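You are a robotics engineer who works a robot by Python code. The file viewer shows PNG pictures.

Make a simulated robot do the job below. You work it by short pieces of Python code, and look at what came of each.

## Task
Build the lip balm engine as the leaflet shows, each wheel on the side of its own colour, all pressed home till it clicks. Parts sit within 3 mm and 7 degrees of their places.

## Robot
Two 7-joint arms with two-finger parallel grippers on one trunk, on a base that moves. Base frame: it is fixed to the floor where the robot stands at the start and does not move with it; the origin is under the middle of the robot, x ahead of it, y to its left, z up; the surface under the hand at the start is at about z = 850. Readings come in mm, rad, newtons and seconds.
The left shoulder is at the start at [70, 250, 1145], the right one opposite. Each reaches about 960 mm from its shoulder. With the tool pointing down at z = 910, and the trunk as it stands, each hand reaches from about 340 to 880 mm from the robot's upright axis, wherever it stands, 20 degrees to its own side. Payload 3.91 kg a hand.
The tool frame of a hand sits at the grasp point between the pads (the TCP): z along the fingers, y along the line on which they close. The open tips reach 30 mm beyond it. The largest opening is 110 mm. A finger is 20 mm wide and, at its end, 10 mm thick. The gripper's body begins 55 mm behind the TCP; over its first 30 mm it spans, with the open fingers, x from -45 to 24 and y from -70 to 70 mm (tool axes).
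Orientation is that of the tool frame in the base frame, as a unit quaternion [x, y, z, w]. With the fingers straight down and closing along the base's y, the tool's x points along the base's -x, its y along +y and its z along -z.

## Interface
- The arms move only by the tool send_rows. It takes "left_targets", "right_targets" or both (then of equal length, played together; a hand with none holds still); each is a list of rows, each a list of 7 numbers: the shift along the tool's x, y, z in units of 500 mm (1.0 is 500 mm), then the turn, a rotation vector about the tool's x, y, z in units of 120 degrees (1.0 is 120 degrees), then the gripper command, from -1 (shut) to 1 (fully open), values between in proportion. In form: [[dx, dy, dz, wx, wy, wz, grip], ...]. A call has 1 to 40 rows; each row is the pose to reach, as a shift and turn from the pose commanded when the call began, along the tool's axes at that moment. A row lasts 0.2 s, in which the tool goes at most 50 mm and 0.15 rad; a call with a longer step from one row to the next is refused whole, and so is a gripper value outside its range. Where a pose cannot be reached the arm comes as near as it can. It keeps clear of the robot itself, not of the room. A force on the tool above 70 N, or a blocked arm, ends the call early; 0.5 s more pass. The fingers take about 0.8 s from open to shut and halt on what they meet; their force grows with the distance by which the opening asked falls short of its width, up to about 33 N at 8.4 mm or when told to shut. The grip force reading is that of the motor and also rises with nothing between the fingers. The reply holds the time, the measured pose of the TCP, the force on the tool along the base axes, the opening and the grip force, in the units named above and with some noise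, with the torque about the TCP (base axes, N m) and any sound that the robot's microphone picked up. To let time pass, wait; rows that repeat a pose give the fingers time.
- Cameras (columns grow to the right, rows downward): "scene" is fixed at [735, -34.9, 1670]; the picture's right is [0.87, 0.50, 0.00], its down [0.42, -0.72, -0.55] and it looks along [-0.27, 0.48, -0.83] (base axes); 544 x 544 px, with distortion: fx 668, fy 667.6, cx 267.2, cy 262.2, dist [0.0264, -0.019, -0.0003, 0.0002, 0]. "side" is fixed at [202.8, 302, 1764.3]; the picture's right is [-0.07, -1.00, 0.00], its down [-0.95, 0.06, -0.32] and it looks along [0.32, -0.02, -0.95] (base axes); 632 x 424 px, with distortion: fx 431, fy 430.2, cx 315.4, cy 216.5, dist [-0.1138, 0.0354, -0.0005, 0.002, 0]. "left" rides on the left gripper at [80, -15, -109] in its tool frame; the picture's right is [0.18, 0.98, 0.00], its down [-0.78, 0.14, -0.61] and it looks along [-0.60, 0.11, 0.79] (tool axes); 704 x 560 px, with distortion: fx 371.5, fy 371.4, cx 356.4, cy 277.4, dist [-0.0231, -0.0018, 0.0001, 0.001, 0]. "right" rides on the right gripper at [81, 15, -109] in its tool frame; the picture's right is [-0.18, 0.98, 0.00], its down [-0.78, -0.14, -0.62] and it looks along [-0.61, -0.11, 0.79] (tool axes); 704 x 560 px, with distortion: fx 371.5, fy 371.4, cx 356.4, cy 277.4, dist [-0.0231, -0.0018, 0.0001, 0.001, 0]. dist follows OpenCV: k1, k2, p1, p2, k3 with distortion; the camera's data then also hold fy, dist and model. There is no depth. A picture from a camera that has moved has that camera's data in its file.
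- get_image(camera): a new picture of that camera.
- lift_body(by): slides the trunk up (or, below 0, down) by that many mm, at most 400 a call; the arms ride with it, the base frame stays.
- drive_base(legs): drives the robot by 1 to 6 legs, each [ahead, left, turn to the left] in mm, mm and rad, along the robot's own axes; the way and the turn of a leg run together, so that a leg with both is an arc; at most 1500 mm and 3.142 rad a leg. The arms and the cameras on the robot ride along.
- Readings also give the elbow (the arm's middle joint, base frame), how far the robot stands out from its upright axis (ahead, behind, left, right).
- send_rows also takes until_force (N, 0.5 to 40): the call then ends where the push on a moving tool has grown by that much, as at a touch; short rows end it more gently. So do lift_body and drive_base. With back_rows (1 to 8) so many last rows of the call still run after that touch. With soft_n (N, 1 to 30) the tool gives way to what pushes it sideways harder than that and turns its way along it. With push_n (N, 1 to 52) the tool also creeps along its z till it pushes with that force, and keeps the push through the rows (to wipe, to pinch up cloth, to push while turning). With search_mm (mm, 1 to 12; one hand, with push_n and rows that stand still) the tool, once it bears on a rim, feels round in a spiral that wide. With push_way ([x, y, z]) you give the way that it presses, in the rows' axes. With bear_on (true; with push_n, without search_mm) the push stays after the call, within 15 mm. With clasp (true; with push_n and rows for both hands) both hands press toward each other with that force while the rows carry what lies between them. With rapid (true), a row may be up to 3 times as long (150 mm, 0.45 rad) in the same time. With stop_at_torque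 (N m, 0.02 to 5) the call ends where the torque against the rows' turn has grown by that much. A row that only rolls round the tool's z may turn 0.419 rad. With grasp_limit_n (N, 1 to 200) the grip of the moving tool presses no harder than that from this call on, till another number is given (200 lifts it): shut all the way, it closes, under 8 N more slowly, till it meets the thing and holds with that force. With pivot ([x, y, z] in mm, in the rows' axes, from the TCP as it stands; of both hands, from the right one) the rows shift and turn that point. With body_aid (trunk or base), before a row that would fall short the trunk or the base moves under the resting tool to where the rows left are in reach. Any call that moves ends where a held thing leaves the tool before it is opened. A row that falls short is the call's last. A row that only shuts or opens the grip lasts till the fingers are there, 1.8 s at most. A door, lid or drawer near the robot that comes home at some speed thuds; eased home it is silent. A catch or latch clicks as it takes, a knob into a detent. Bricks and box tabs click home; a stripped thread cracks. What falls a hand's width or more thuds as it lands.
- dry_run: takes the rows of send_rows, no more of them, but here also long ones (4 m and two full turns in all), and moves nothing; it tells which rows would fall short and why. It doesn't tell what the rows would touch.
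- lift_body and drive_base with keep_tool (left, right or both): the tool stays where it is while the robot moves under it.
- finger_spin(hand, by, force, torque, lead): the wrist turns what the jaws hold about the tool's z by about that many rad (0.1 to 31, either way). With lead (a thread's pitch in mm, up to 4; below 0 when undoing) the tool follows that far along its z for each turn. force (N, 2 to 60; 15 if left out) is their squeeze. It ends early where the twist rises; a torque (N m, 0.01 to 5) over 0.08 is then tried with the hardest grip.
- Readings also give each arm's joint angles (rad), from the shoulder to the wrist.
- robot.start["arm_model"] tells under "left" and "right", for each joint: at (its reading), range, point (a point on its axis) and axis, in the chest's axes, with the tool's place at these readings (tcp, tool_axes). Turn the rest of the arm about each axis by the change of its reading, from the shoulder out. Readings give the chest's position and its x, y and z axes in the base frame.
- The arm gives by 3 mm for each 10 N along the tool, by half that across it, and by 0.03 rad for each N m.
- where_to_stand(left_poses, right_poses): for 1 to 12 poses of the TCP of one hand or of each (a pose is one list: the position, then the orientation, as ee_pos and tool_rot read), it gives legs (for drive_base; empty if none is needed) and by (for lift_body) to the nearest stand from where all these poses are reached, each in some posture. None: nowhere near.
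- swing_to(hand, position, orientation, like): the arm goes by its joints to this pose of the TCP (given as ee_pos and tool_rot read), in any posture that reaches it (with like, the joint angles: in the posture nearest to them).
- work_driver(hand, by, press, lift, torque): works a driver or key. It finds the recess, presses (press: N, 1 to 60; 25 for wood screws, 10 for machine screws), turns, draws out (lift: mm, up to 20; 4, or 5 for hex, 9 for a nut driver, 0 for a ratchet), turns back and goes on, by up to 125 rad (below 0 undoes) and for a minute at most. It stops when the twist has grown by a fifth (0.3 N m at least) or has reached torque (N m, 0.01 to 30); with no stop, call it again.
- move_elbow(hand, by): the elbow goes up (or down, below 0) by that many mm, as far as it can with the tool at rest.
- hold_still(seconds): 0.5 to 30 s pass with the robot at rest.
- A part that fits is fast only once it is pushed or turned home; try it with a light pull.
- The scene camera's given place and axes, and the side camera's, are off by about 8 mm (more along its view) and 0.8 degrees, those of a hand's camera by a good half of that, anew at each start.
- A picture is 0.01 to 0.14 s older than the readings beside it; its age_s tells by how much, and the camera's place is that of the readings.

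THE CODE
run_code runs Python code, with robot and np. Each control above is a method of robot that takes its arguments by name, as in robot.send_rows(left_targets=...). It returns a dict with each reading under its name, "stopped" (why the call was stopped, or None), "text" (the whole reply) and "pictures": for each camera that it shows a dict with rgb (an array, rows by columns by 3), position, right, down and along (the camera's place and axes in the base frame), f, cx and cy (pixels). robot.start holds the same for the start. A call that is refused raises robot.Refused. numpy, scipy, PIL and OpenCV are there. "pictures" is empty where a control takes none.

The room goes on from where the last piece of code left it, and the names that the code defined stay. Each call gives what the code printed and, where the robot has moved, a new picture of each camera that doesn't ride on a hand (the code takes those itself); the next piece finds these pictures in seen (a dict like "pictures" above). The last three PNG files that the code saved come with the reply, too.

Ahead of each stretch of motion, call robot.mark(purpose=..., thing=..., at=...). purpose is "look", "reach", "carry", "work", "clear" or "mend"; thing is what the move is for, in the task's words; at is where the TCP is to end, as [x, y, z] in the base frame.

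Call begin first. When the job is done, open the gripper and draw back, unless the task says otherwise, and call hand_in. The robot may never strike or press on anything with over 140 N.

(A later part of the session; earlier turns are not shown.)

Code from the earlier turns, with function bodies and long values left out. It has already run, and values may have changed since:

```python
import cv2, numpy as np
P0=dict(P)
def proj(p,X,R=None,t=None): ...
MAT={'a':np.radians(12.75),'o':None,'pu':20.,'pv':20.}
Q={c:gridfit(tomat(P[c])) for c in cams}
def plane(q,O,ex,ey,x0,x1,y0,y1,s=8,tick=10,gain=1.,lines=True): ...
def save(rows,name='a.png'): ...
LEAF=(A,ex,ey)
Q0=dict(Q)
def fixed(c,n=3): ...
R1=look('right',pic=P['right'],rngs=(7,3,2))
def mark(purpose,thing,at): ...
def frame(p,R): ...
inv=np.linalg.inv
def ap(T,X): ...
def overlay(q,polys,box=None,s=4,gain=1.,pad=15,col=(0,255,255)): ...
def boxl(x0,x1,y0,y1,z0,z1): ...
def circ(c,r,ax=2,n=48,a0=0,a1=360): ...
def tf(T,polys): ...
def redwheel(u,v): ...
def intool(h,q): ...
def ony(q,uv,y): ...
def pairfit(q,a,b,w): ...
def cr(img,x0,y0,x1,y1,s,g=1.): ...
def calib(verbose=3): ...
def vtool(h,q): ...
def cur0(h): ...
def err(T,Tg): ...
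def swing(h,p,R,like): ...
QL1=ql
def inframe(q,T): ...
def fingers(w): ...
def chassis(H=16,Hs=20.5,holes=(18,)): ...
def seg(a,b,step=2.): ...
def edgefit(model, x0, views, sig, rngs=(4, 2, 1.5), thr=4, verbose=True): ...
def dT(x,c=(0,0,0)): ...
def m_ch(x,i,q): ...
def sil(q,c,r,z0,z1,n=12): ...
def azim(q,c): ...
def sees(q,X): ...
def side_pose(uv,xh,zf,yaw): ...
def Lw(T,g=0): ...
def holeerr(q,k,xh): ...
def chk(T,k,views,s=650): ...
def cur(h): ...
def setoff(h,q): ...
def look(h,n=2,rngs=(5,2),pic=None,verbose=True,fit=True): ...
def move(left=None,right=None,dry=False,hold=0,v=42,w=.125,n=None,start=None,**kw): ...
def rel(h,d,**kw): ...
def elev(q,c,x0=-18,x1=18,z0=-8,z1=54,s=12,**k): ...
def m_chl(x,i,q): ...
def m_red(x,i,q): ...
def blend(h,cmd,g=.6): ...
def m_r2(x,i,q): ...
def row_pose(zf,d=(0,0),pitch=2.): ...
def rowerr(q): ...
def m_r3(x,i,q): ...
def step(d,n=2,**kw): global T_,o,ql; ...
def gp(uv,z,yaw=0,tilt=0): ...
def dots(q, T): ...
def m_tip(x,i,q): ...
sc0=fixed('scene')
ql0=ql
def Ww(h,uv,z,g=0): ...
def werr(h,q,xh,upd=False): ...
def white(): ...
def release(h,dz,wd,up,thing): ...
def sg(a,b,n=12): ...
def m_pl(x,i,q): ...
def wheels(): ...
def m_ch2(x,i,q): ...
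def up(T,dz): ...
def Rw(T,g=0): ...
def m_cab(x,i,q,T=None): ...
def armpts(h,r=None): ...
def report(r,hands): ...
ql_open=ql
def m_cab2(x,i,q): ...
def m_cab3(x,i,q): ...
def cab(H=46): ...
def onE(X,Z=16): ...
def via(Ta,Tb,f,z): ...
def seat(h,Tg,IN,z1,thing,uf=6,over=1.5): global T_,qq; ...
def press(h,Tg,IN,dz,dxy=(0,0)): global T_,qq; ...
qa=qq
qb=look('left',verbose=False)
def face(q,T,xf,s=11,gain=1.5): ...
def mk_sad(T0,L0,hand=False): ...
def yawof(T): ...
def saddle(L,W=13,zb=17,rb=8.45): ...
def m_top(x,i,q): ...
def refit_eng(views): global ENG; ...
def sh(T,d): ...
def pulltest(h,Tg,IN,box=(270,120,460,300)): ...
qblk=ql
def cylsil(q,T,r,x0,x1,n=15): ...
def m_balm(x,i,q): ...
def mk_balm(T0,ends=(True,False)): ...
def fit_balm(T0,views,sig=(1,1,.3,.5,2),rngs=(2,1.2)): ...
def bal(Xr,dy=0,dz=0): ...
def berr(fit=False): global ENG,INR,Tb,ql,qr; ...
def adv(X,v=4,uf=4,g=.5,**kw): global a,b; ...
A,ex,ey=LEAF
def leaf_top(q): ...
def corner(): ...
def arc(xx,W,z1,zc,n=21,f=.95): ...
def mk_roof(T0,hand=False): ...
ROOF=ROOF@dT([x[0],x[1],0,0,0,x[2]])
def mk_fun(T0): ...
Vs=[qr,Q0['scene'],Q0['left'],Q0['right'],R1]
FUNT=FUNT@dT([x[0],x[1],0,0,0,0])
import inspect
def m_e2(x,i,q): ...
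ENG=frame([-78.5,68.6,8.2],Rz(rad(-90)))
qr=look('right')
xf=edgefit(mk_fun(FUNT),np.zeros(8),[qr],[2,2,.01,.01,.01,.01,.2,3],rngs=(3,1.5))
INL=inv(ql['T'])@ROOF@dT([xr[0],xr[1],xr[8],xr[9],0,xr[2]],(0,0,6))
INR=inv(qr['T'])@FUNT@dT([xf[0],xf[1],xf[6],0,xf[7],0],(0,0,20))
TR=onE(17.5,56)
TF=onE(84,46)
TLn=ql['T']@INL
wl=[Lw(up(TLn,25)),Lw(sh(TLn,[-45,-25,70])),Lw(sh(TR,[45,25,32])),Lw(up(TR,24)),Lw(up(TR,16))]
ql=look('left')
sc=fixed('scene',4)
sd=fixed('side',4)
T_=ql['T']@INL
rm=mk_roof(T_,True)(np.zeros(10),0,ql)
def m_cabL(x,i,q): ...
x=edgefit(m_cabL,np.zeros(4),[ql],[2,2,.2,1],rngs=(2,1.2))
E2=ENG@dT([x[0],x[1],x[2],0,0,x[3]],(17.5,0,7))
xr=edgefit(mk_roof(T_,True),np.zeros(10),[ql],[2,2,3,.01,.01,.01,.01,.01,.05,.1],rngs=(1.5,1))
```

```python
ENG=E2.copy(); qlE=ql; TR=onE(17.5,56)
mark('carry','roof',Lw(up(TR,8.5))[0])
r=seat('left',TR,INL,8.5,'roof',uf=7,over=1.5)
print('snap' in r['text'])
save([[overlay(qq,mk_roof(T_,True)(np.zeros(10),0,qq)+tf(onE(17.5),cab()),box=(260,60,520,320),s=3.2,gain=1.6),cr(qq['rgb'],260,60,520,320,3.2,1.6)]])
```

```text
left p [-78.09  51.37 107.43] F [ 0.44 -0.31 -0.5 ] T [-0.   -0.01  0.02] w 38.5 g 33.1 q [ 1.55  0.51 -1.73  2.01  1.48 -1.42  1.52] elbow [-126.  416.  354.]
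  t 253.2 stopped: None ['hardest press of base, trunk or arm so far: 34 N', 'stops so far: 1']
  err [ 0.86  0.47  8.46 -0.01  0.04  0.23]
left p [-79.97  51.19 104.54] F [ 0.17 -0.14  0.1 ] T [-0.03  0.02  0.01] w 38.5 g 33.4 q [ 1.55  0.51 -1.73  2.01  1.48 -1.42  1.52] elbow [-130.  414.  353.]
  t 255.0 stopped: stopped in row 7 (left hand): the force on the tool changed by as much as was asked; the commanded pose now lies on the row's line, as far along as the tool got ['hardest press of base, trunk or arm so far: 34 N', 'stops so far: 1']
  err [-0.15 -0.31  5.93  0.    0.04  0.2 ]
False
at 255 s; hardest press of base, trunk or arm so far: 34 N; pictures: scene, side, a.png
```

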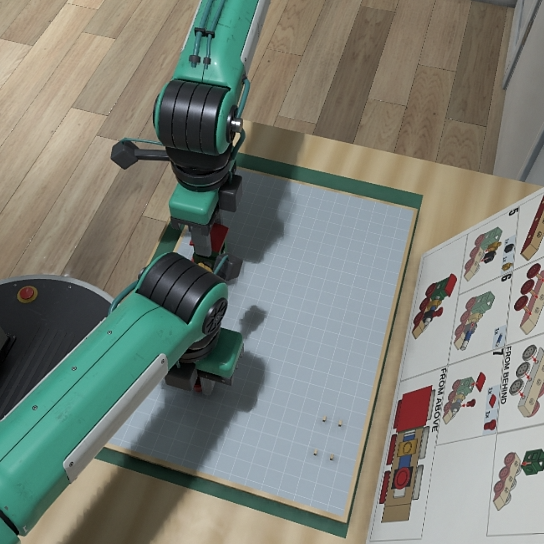

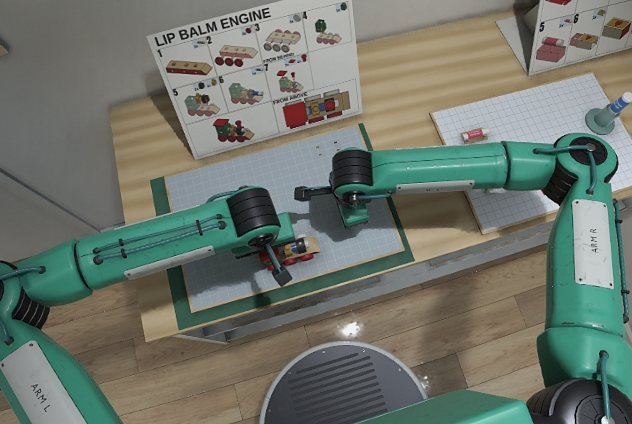

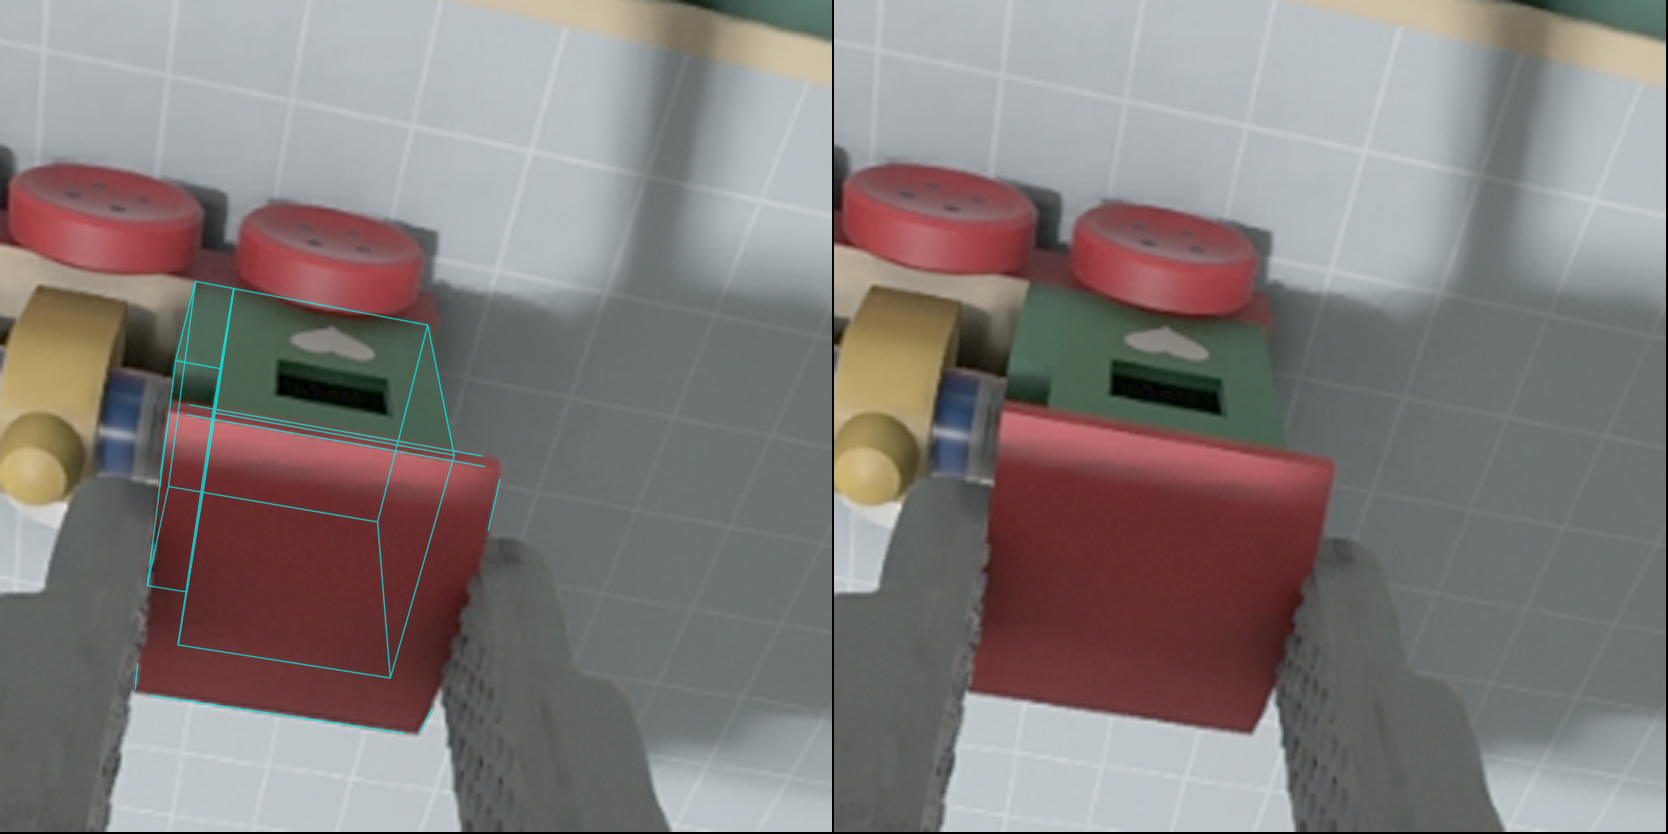

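```python
print(type(LEAF), LEAF.keys() if isinstance(LEAF,dict) else np.shape(LEAF))
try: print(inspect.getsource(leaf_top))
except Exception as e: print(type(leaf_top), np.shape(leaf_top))
pics=[(k,v) for k,v in globals().items() if isinstance(v,dict) and 'rgb' in v and 'position' in v]
for k,v in pics:
    try:
        uv=proj(v,np.array([[142.5,176.7,3]]))[0]; d=np.array([142.5,176.7,3])-v['position']; H,W=v['rgb'].shape[:2]
        print(k,W,np.round(v['position']),uv.round(),round(np.degrees(np.arctan2(-d[2],np.hypot(d[0],d[1])))),round(np.linalg.norm(d)), 0<uv[0]<W and 0<uv[1]<H)
    except Exception as e: print(k,e)
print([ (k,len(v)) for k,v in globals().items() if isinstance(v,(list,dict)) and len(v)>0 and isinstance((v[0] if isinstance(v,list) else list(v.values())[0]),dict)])
```

```text
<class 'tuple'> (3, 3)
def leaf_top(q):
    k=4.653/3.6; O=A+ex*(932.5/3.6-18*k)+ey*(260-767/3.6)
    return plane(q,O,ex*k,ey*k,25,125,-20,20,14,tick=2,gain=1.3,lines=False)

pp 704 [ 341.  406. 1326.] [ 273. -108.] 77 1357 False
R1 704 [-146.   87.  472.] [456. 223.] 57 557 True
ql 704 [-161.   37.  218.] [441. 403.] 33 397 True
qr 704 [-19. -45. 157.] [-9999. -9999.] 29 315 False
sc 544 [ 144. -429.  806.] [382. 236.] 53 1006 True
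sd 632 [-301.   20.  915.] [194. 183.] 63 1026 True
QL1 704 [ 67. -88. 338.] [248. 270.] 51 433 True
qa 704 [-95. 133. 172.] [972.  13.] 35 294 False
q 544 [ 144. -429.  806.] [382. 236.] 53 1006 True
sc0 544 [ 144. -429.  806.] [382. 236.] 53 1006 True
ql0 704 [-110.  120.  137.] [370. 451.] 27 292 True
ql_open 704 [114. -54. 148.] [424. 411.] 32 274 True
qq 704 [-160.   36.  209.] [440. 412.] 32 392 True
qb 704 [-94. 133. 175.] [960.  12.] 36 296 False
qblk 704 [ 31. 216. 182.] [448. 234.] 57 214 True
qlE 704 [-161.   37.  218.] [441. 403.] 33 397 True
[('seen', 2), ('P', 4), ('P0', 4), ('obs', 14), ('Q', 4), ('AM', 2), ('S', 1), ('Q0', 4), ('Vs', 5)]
at 255 s; hardest press of base, trunk or arm so far: 34 N; pictures: none, as the robot has not moved
```

```python
A_,ex_,ey_=LEAF; print(LEAF, A if 'A' in globals() else None)
def leaf_top2(q,x0=-12,x1=128,s=11):
    k=4.653/3.6; O=A_+ex_*(932.5/3.6-18*k)+ey_*(260-767/3.6)
    return plane(q,O,ex_*k,ey_*k,x0,x1,-32,32,s,tick=4,gain=1.3,lines=False)
sc8=fixed('scene',10); sd8=fixed('side',10)
save([[leaf_top2(sc8)],[leaf_top2(sd8)]],'a.png')
print(list(P0.keys()),list(Q0.keys()),list(Q.keys()))
ims=[]
for nm,q in [('R1',R1),('QL1',QL1),('qblk',qblk),('sc0',sc0)]+[(k,v) for k,v in Q0.items()]:
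    uv=proj(q,np.array([[142.5,176.7,6]]))[0]; d=np.linalg.norm(q['position']-[142.5,176.7,6]); rr=int(q['f']*45/d)
    print(nm,uv,d)
    x0,y0=int(uv[0]-rr),int(uv[1]-rr)
    if x0>0 and y0>0 and x0+2*rr<q['rgb'].shape[1] and y0+2*rr<q['rgb'].shape[0]: ims.append(cr(q['rgb'],x0,y0,x0+2*rr,y0+2*rr,450/(2*rr),1.7))
save([ims[:4],ims[4:]] if len(ims)>4 else [ims],'b.png')
```

```text
(array([205.51, 166.67,  -4.48]), array([ 0.01, -1.  ,  0.01]), array([0.5 , 0.01, 0.87])) [205.51 166.67  -4.48]
['scene', 'side', 'left', 'right'] ['scene', 'side', 'left', 'right'] ['scene', 'side', 'left', 'right']
R1 [456.1  223.65] 554.8277046646791
QL1 [247.29 271.26] 430.94964076348015
qblk [448.76 236.32] 211.71068615521776
sc0 [381.85 234.33] 1003.8437922801576
scene [381.85 234.33] 1003.8437922801576
side [194.08 182.45] 1023.3829770478523
left [343.18 258.29] 473.9686686059433
right [766.33 107.02] 682.8441934372757
at 255 s; hardest press of base, trunk or arm so far: 34 N; pictures: a.png, b.png
```

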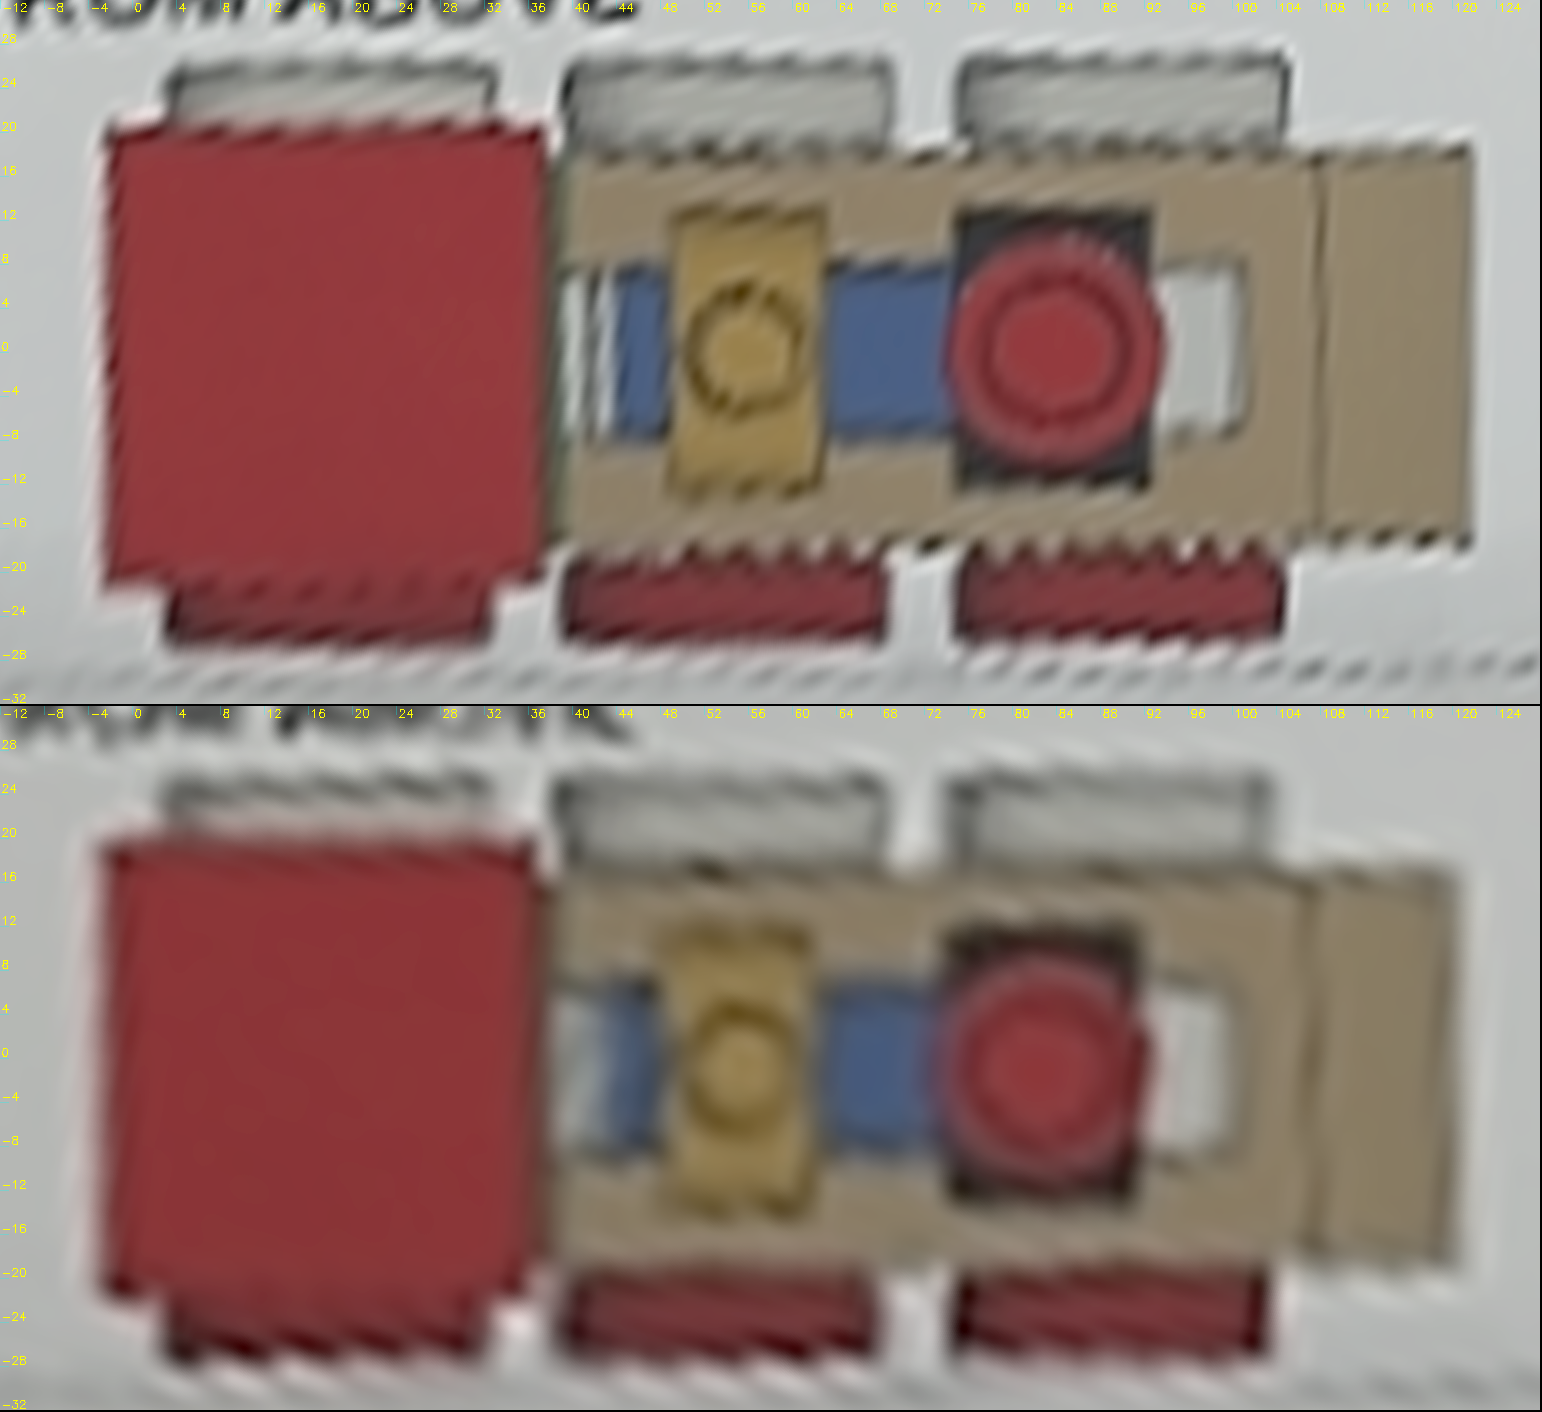

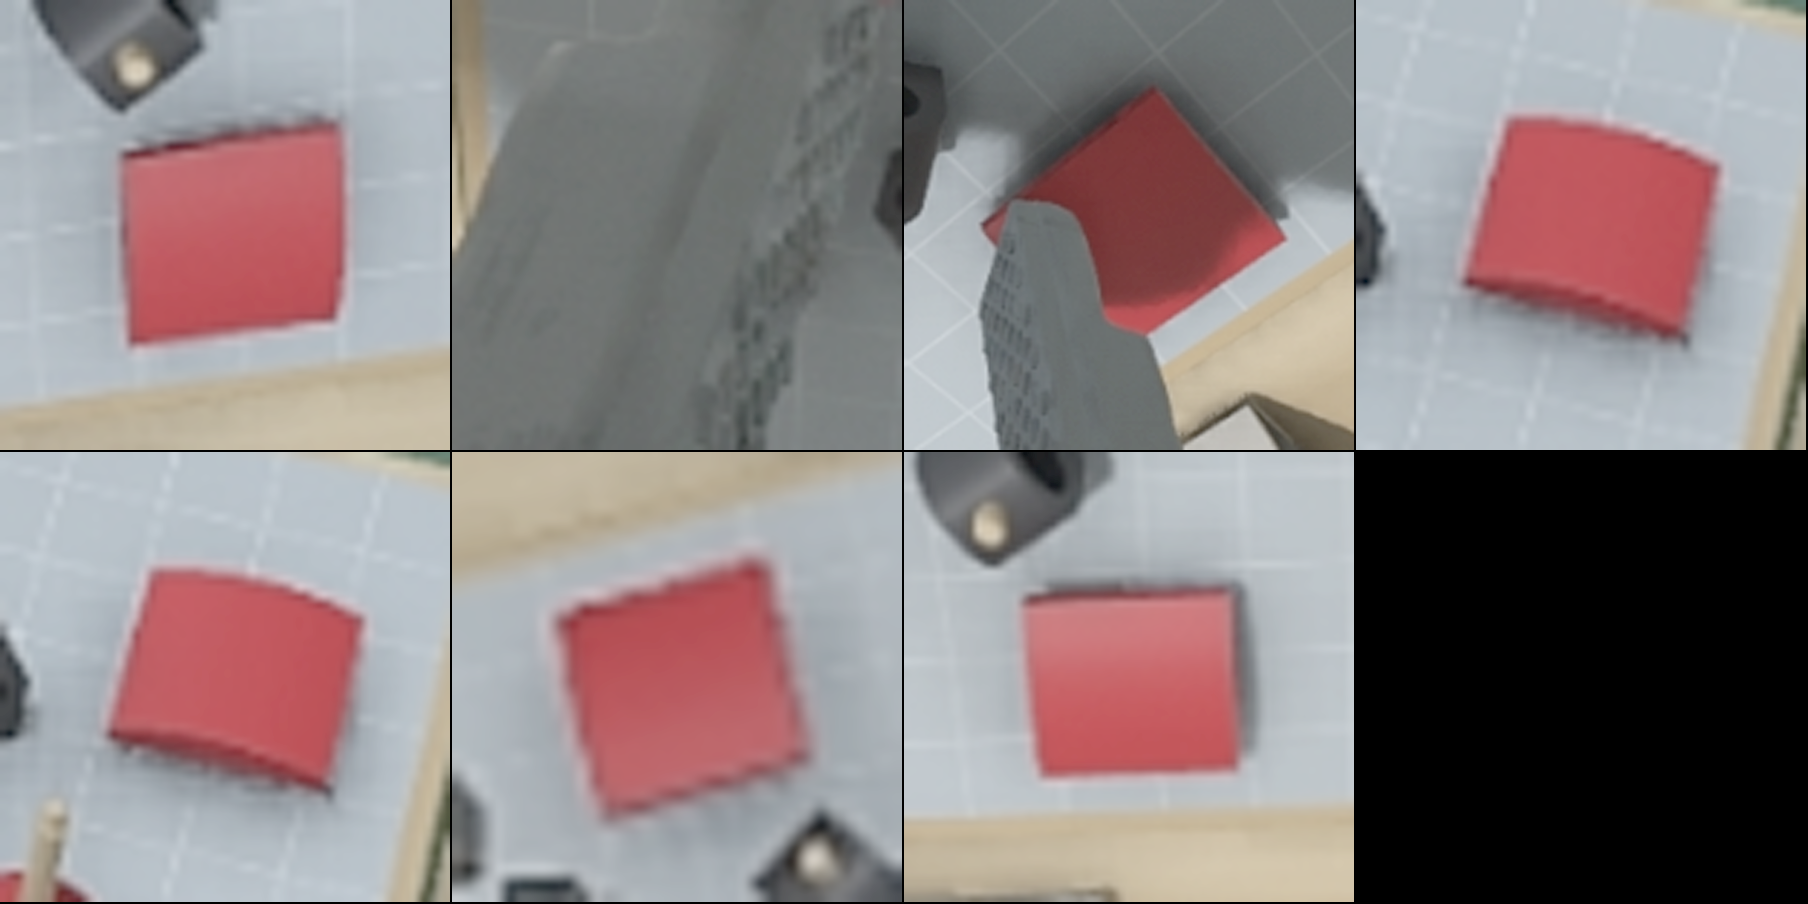

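```python
def rim(q,E=None,s=14,g=2.0):
    E=ENG if E is None else E
    return plane(q,ap(E,[0,0,62]),E[:3,0],E[:3,1],-6,42,-24,24,s,tick=2,gain=g,lines=False)
save([[rim(ql0),rim(qa)],[rim(qb),rim(sc0)]],'a.png')
save([[ql0['rgb'],qa['rgb']],[ql_open['rgb'],qblk['rgb']]],'b.png')
print([ (np.round(v['position']),v['rgb'].shape) for v in Vs])
```

```text
[(array([-20., -43., 181.]), (560, 704, 3)), (array([ 144., -429.,  806.]), (544, 544, 3)), (array([-125.,  206.,  396.]), (560, 704, 3)), (array([-143., -233.,  472.]), (560, 704, 3)), (array([-146.,   87.,  472.]), (560, 704, 3))]
at 255 s; hardest press of base, trunk or arm so far: 34 N; pictures: a.png, b.png
```

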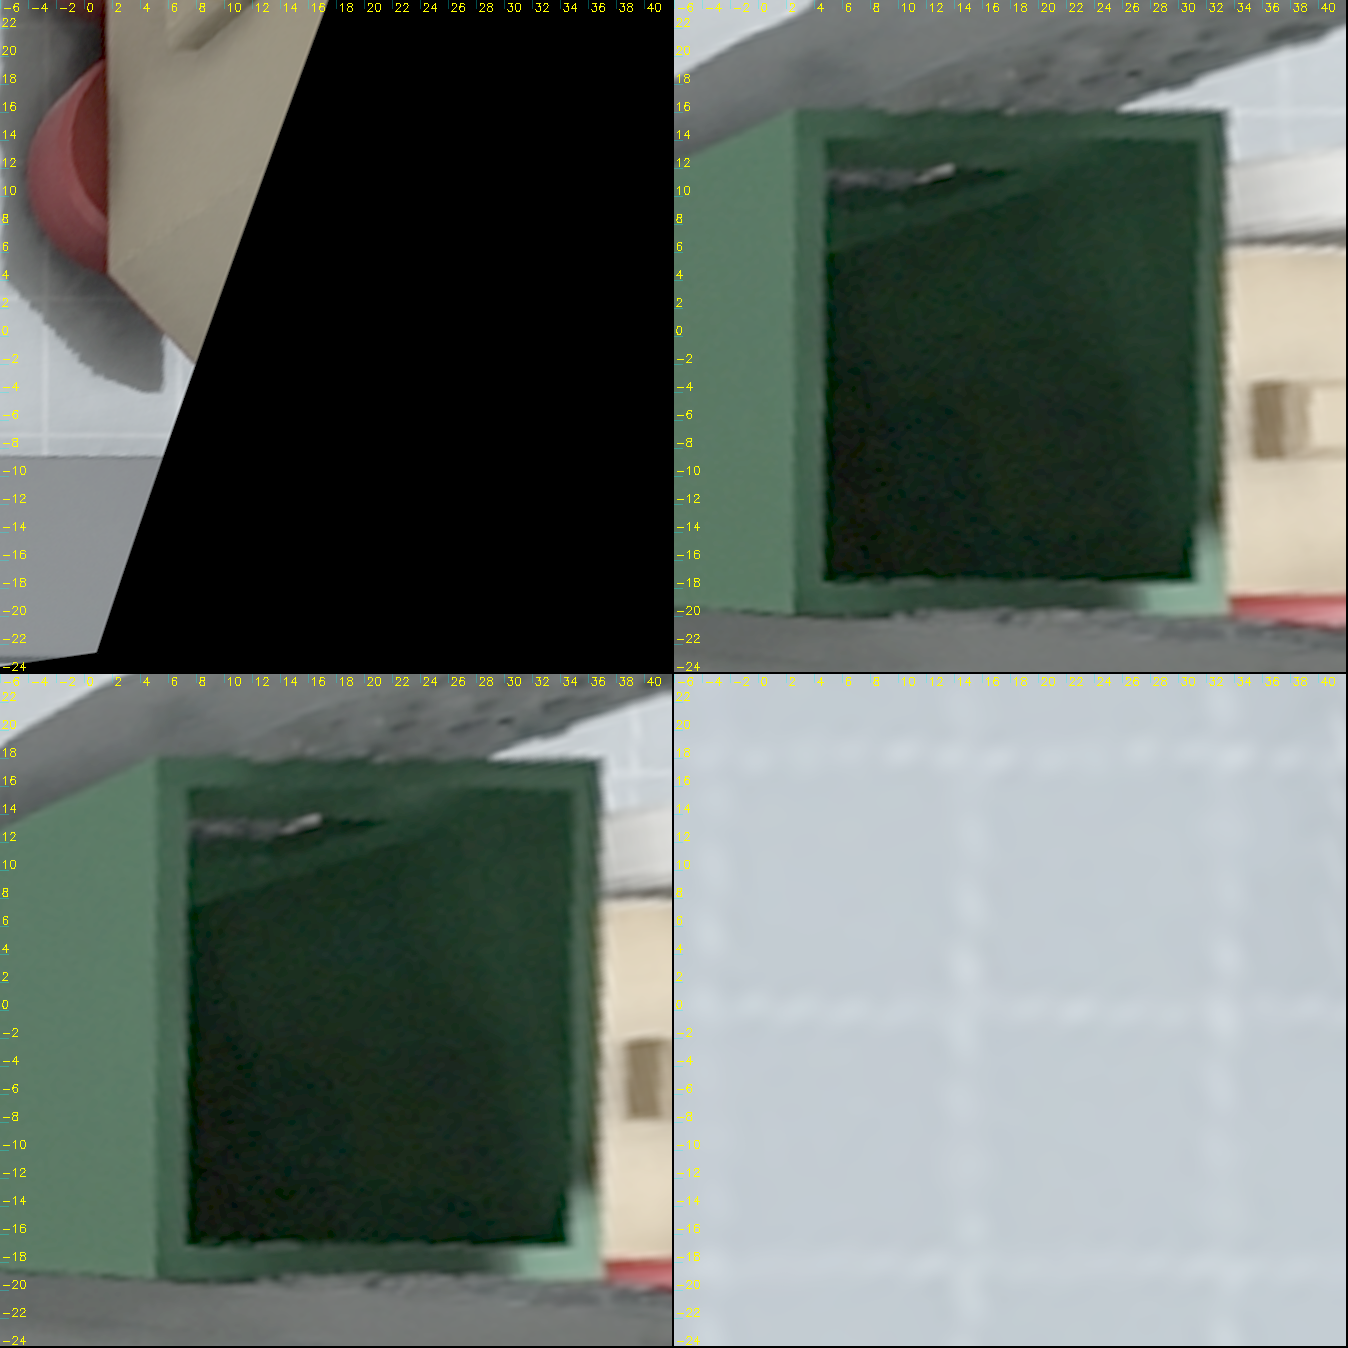

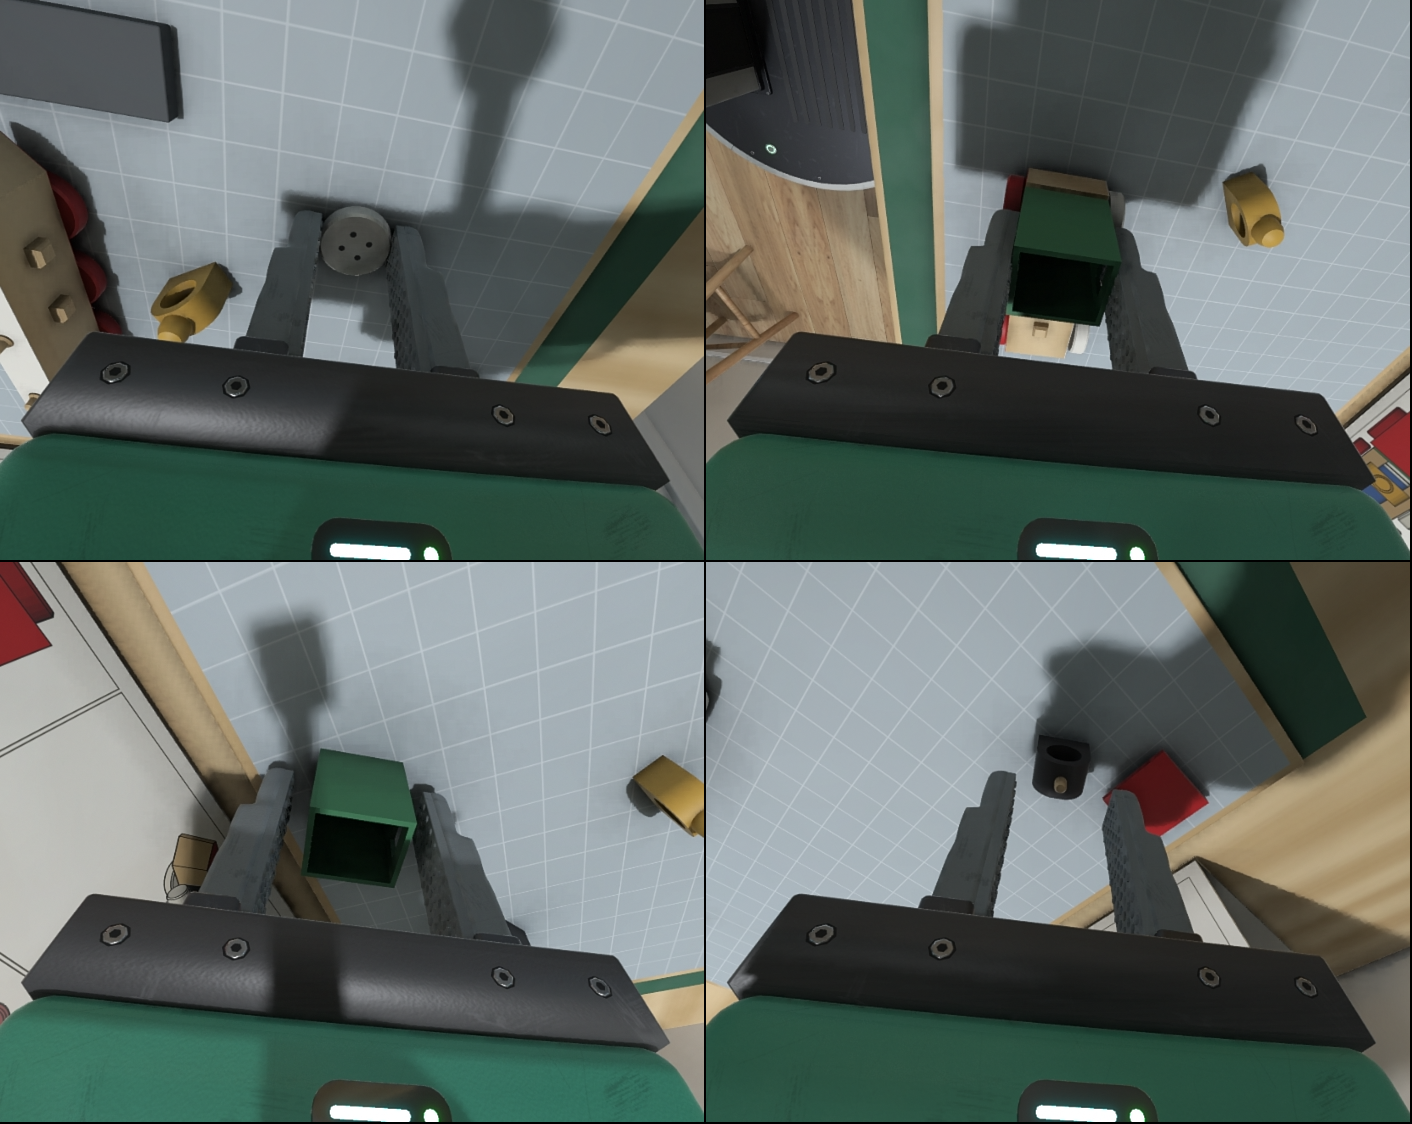

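```python
def ftm(h,n=20):
    a=[]
    for i in range(n):
        r=robot.get_image(camera=h); a.append(np.r_[np.array(r[h+'_ft_force'])@MAT['R'],1000*np.array(r[h+'_wrist_torque'])@MAT['R']])
    a=np.array(a); return a.mean(0),a.std(0)/n**.5
f0,s0=ftm('left',16); print(f0,s0)
mark('work','roof, pressed home',Lw(TR)[0])
r=press('left',TR,INL,3.2,(0.1,0.3))
f1,s1=ftm('left',16); print(f1-f0,s1)
xr=edgefit(mk_roof(T_,True),np.zeros(10),[qq],[2,2,3,.01,.01,.01,.01,.01,.3,3],rngs=(1.5,1))
def m_cab2(x,i,q):
    T=ENG@dT([x[0],x[1],x[2],0,0,x[3]],(17.5,0,7))
    o=[sg([2,-18,19],[2,-18,54],20),sg([33,-18,49],[33,-18,55],6),sg([39,-18,17],[39,-18,40],14),sg([41,-18,16],[48,-18,16],6),sg([66,-18,16],[78,-18,16],10),sg([98,-18,16],[107,-18,16],8),sg([108,-16,16],[108,-8,16],8),sg([122,-16,3],[122,0,3],10)]
    return tf(T,o)
x=edgefit(m_cab2,np.zeros(4),[qq],[2,2,.05,1],rngs=(2,1.2))
save([[overlay(qq,mk_roof(T_,True)(np.zeros(10),0,qq)+tf(onE(17.5),cab()),box=(260,60,520,320),s=3.2,gain=1.6)]])
```

```text
Traceback (most recent call last):
  File "code119", line 6, in <module>
    f0,s0=ftm('left',16); print(f0,s0)
          ~~~^^^^^^^^^^^
  File "code119", line 4, in ftm
    r=robot.get_image(camera=h); a.append(np.r_[np.array(r[h+'_ft_force'])@MAT['R'],1000*np.array(r[h+'_wrist_torque'])@MAT['R']])
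                                                         ~^^^^^^^^^^^^^^^
KeyError: 'left_ft_force'
at 255 s; hardest press of base, trunk or arm so far: 34 N; pictures: none, as the robot has not moved
```

```python
mark('work','roof, pressed home',Lw(TR)[0])
r=press('left',TR,INL,4,(0.1,0.35))
xr=edgefit(mk_roof(T_,True),np.zeros(10),[qq],[2,2,3,.01,.01,.01,.01,.01,.3,3],rngs=(1.5,1))
def m_cab2(x,i,q):
    T=ENG@dT([x[0],x[1],x[2],0,0,x[3]],(17.5,0,7))
    o=[sg([2,-18,19],[2,-18,54],20),sg([33,-18,49],[33,-18,55],6),sg([39,-18,17],[39,-18,40],14),sg([41,-18,16],[48,-18,16],6),sg([66,-18,16],[78,-18,16],10),sg([98,-18,16],[107,-18,16],8),sg([108,-16,16],[108,-8,16],8),sg([122,-16,3],[122,0,3],10)]
    return tf(T,o)
x=edgefit(m_cab2,np.zeros(4),[qq],[2,2,.05,1],rngs=(2,1.2))
save([[overlay(qq,mk_roof(T_,True)(np.zeros(10),0,qq)+tf(onE(17.5),cab()),box=(260,60,520,320),s=3.2,gain=1.6)]])
```

```text
left p [-79.08  51.5  100.74] F [ 0.7  -0.06 -0.5 ] T [ 0.01  0.02 -0.01] w 38.5 g 32.9 q [ 1.54  0.51 -1.74  2.01  1.47 -1.42  1.52] elbow [-127.  416.  349.]
  t 256.7 stopped: None ['left_mean force: [0.2, 0.34, -0.2]', 'right_mean force: [0.34, -0.27, 0.25]', 'hardest press of base, trunk or arm so far: 34 N', 'stops so far: 1']
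  err [-0.42  0.22  2.73 -0.03  0.03  0.21]
fit [ 0.02 -0.04 -0.06 -0.    0.   -0.    0.    0.    0.05 -0.08] [(76, 0.14)]
fit [ 0.   -0.21 -0.    0.15] [(72, 0.12)]
at 257 s; hardest press of base, trunk or arm so far: 34 N; pictures: scene, side, a.png
```

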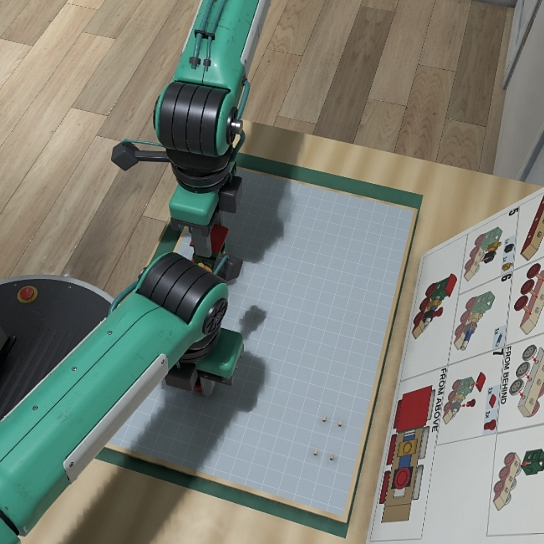

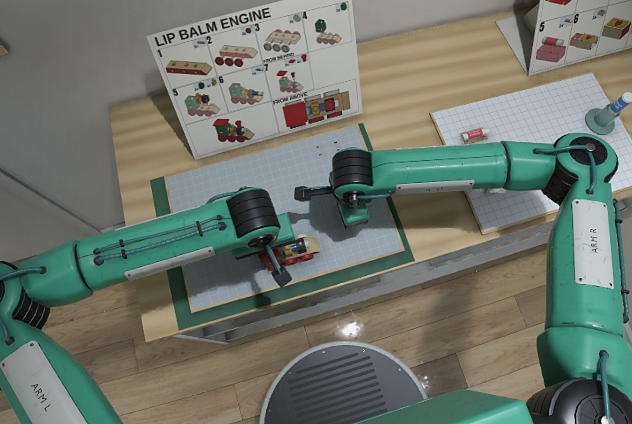

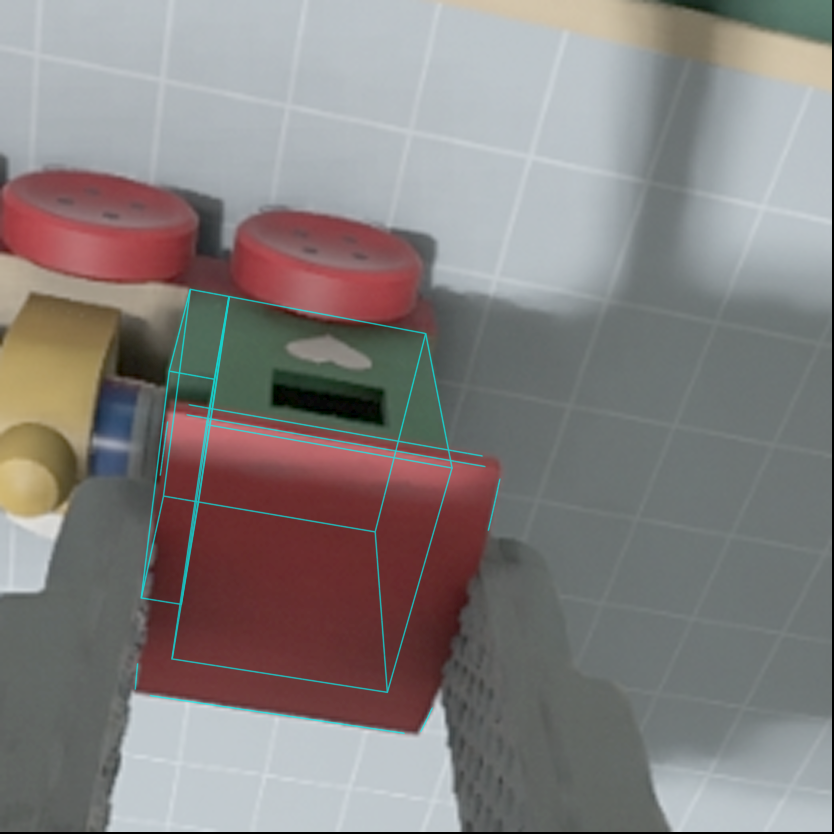

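```python
r=press('left',TR,INL,6.5,(0,0)); print('snap' in r['text'])
qa=qq
xr=edgefit(mk_roof(T_,True),np.zeros(10),[qq],[2,2,3,.01,.01,.01,.01,.01,.3,3],rngs=(1.5,1))
x=edgefit(m_cab2,np.zeros(4),[qq],[2,2,.05,1],rngs=(2,1.2))
save([[overlay(qq,mk_roof(T_,True)(np.zeros(10),0,qq)+tf(onE(17.5),cab()),box=(260,60,520,320),s=3.2,gain=1.6)]])
```

```text
left p [-78.38  51.85  99.65] F [-0.18  2.81 13.2 ] T [-0.01  0.06 -0.03] w 38.5 g 33.3 q [ 1.54  0.51 -1.74  2.    1.46 -1.41  1.52] elbow [-128.  414.  347.]
  t 258.4 stopped: None ['left_mean force: [-1.25, 2.5, 12.38]', 'right_mean force: [0.12, -0.24, 0.13]', 'heard: snap', 'hardest press of base, trunk or arm so far: 34 N', 'stops so far: 1']
  err [-0.18  0.11  0.   -0.06 -0.01  0.23]
True
fit [-0.03  0.02 -0.02 -0.    0.   -0.    0.    0.   -0.06 -0.09] [(69, 0.1)]
fit [-0.14 -0.38  0.01  0.21] [(70, 0.11)]
at 258 s; hardest press of base, trunk or arm so far: 34 N; pictures: scene, side, a.png
```

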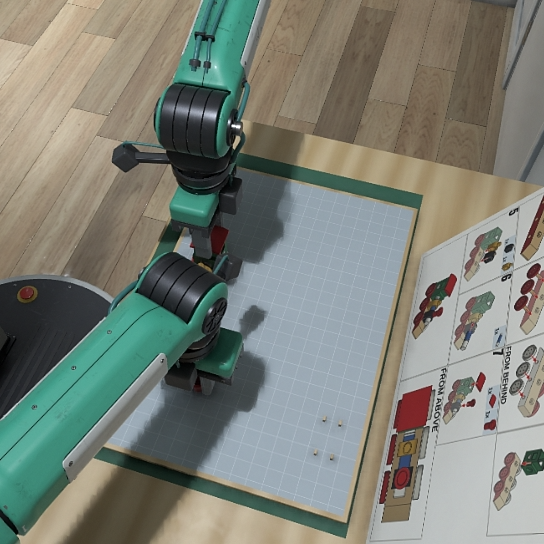

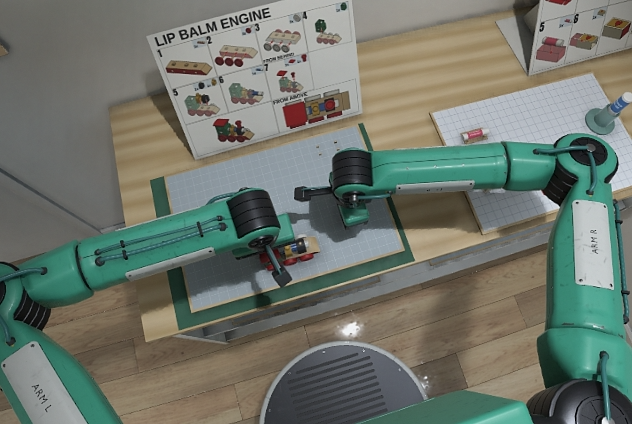

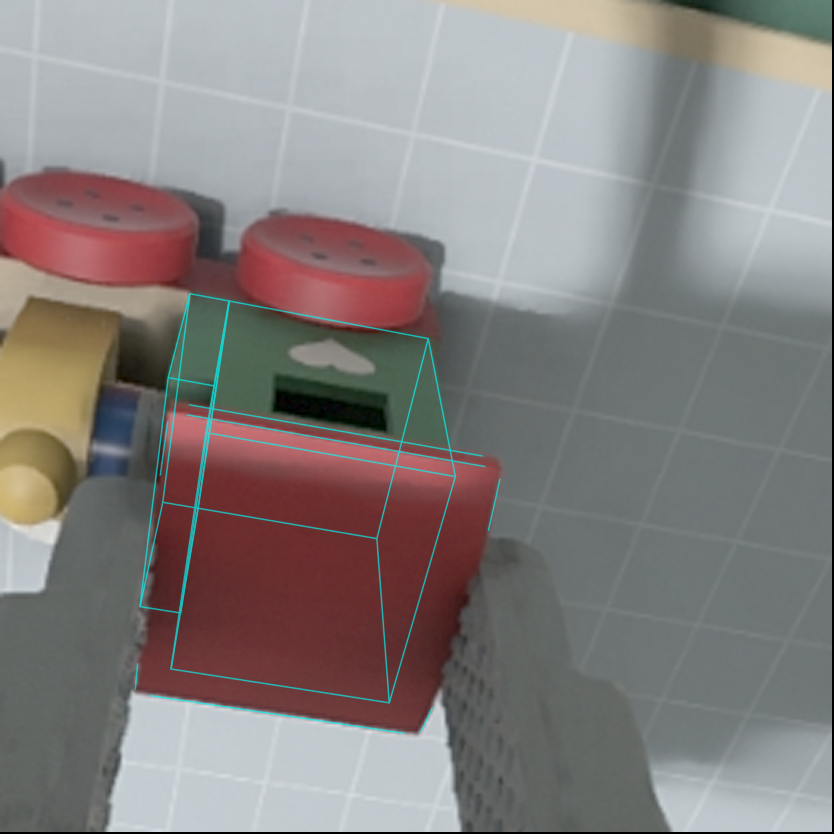

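```python
mark('work','roof, light pull',Lw(up(TR,2))[0])
r=rel('left',[0,0,5.8],v=4); qb=look('left',verbose=False); T_=qb['T']@INL; e_=err(T_,TR); print('lifted',e_)
def m_cab3(x,i,q):
    T=T_@inv(frame([17.5,0,56],np.eye(3)))@dT([x[0],x[1],x[2],0,x[4],x[3]],(17.5,0,56))
    o=[sg([2,-18,19],[2,-18,54],20),sg([39,-18,17],[39,-18,40],14),sg([41,-18,16],[48,-18,16],6),sg([66,-18,16],[78,-18,16],10),sg([98,-18,16],[107,-18,16],8),sg([108,-16,16],[108,-8,16],8),sg([122,-16,3],[122,0,3],10)]
    return tf(T,o)
x=edgefit(m_cab3,np.zeros(5),[qb],[.1,.1,2,.3,1],rngs=(2,1.2))
save([[cr(q['rgb'],130,90,450,260,4,1.6)] for q in (qa,qb)])
```

```text
left p [-78.93  51.26  99.85] F [-0.58  0.13 -1.  ] T [ 0.04 -0.02  0.01] w 38.5 g 33.1 q [ 1.54  0.51 -1.73  2.    1.46 -1.42  1.52] elbow [-124.  415.  347.]
  t 259.5 stopped: None ['hardest press of base, trunk or arm so far: 34 N', 'stops so far: 1']
lifted [-0.08 -0.48  1.04  0.04  0.05  0.2 ]
fit [ 0.01 -0.12 -0.15 -0.08  0.27] [(65, 0.1)]
at 260 s; hardest press of base, trunk or arm so far: 34 N; pictures: scene, side, a.png
```

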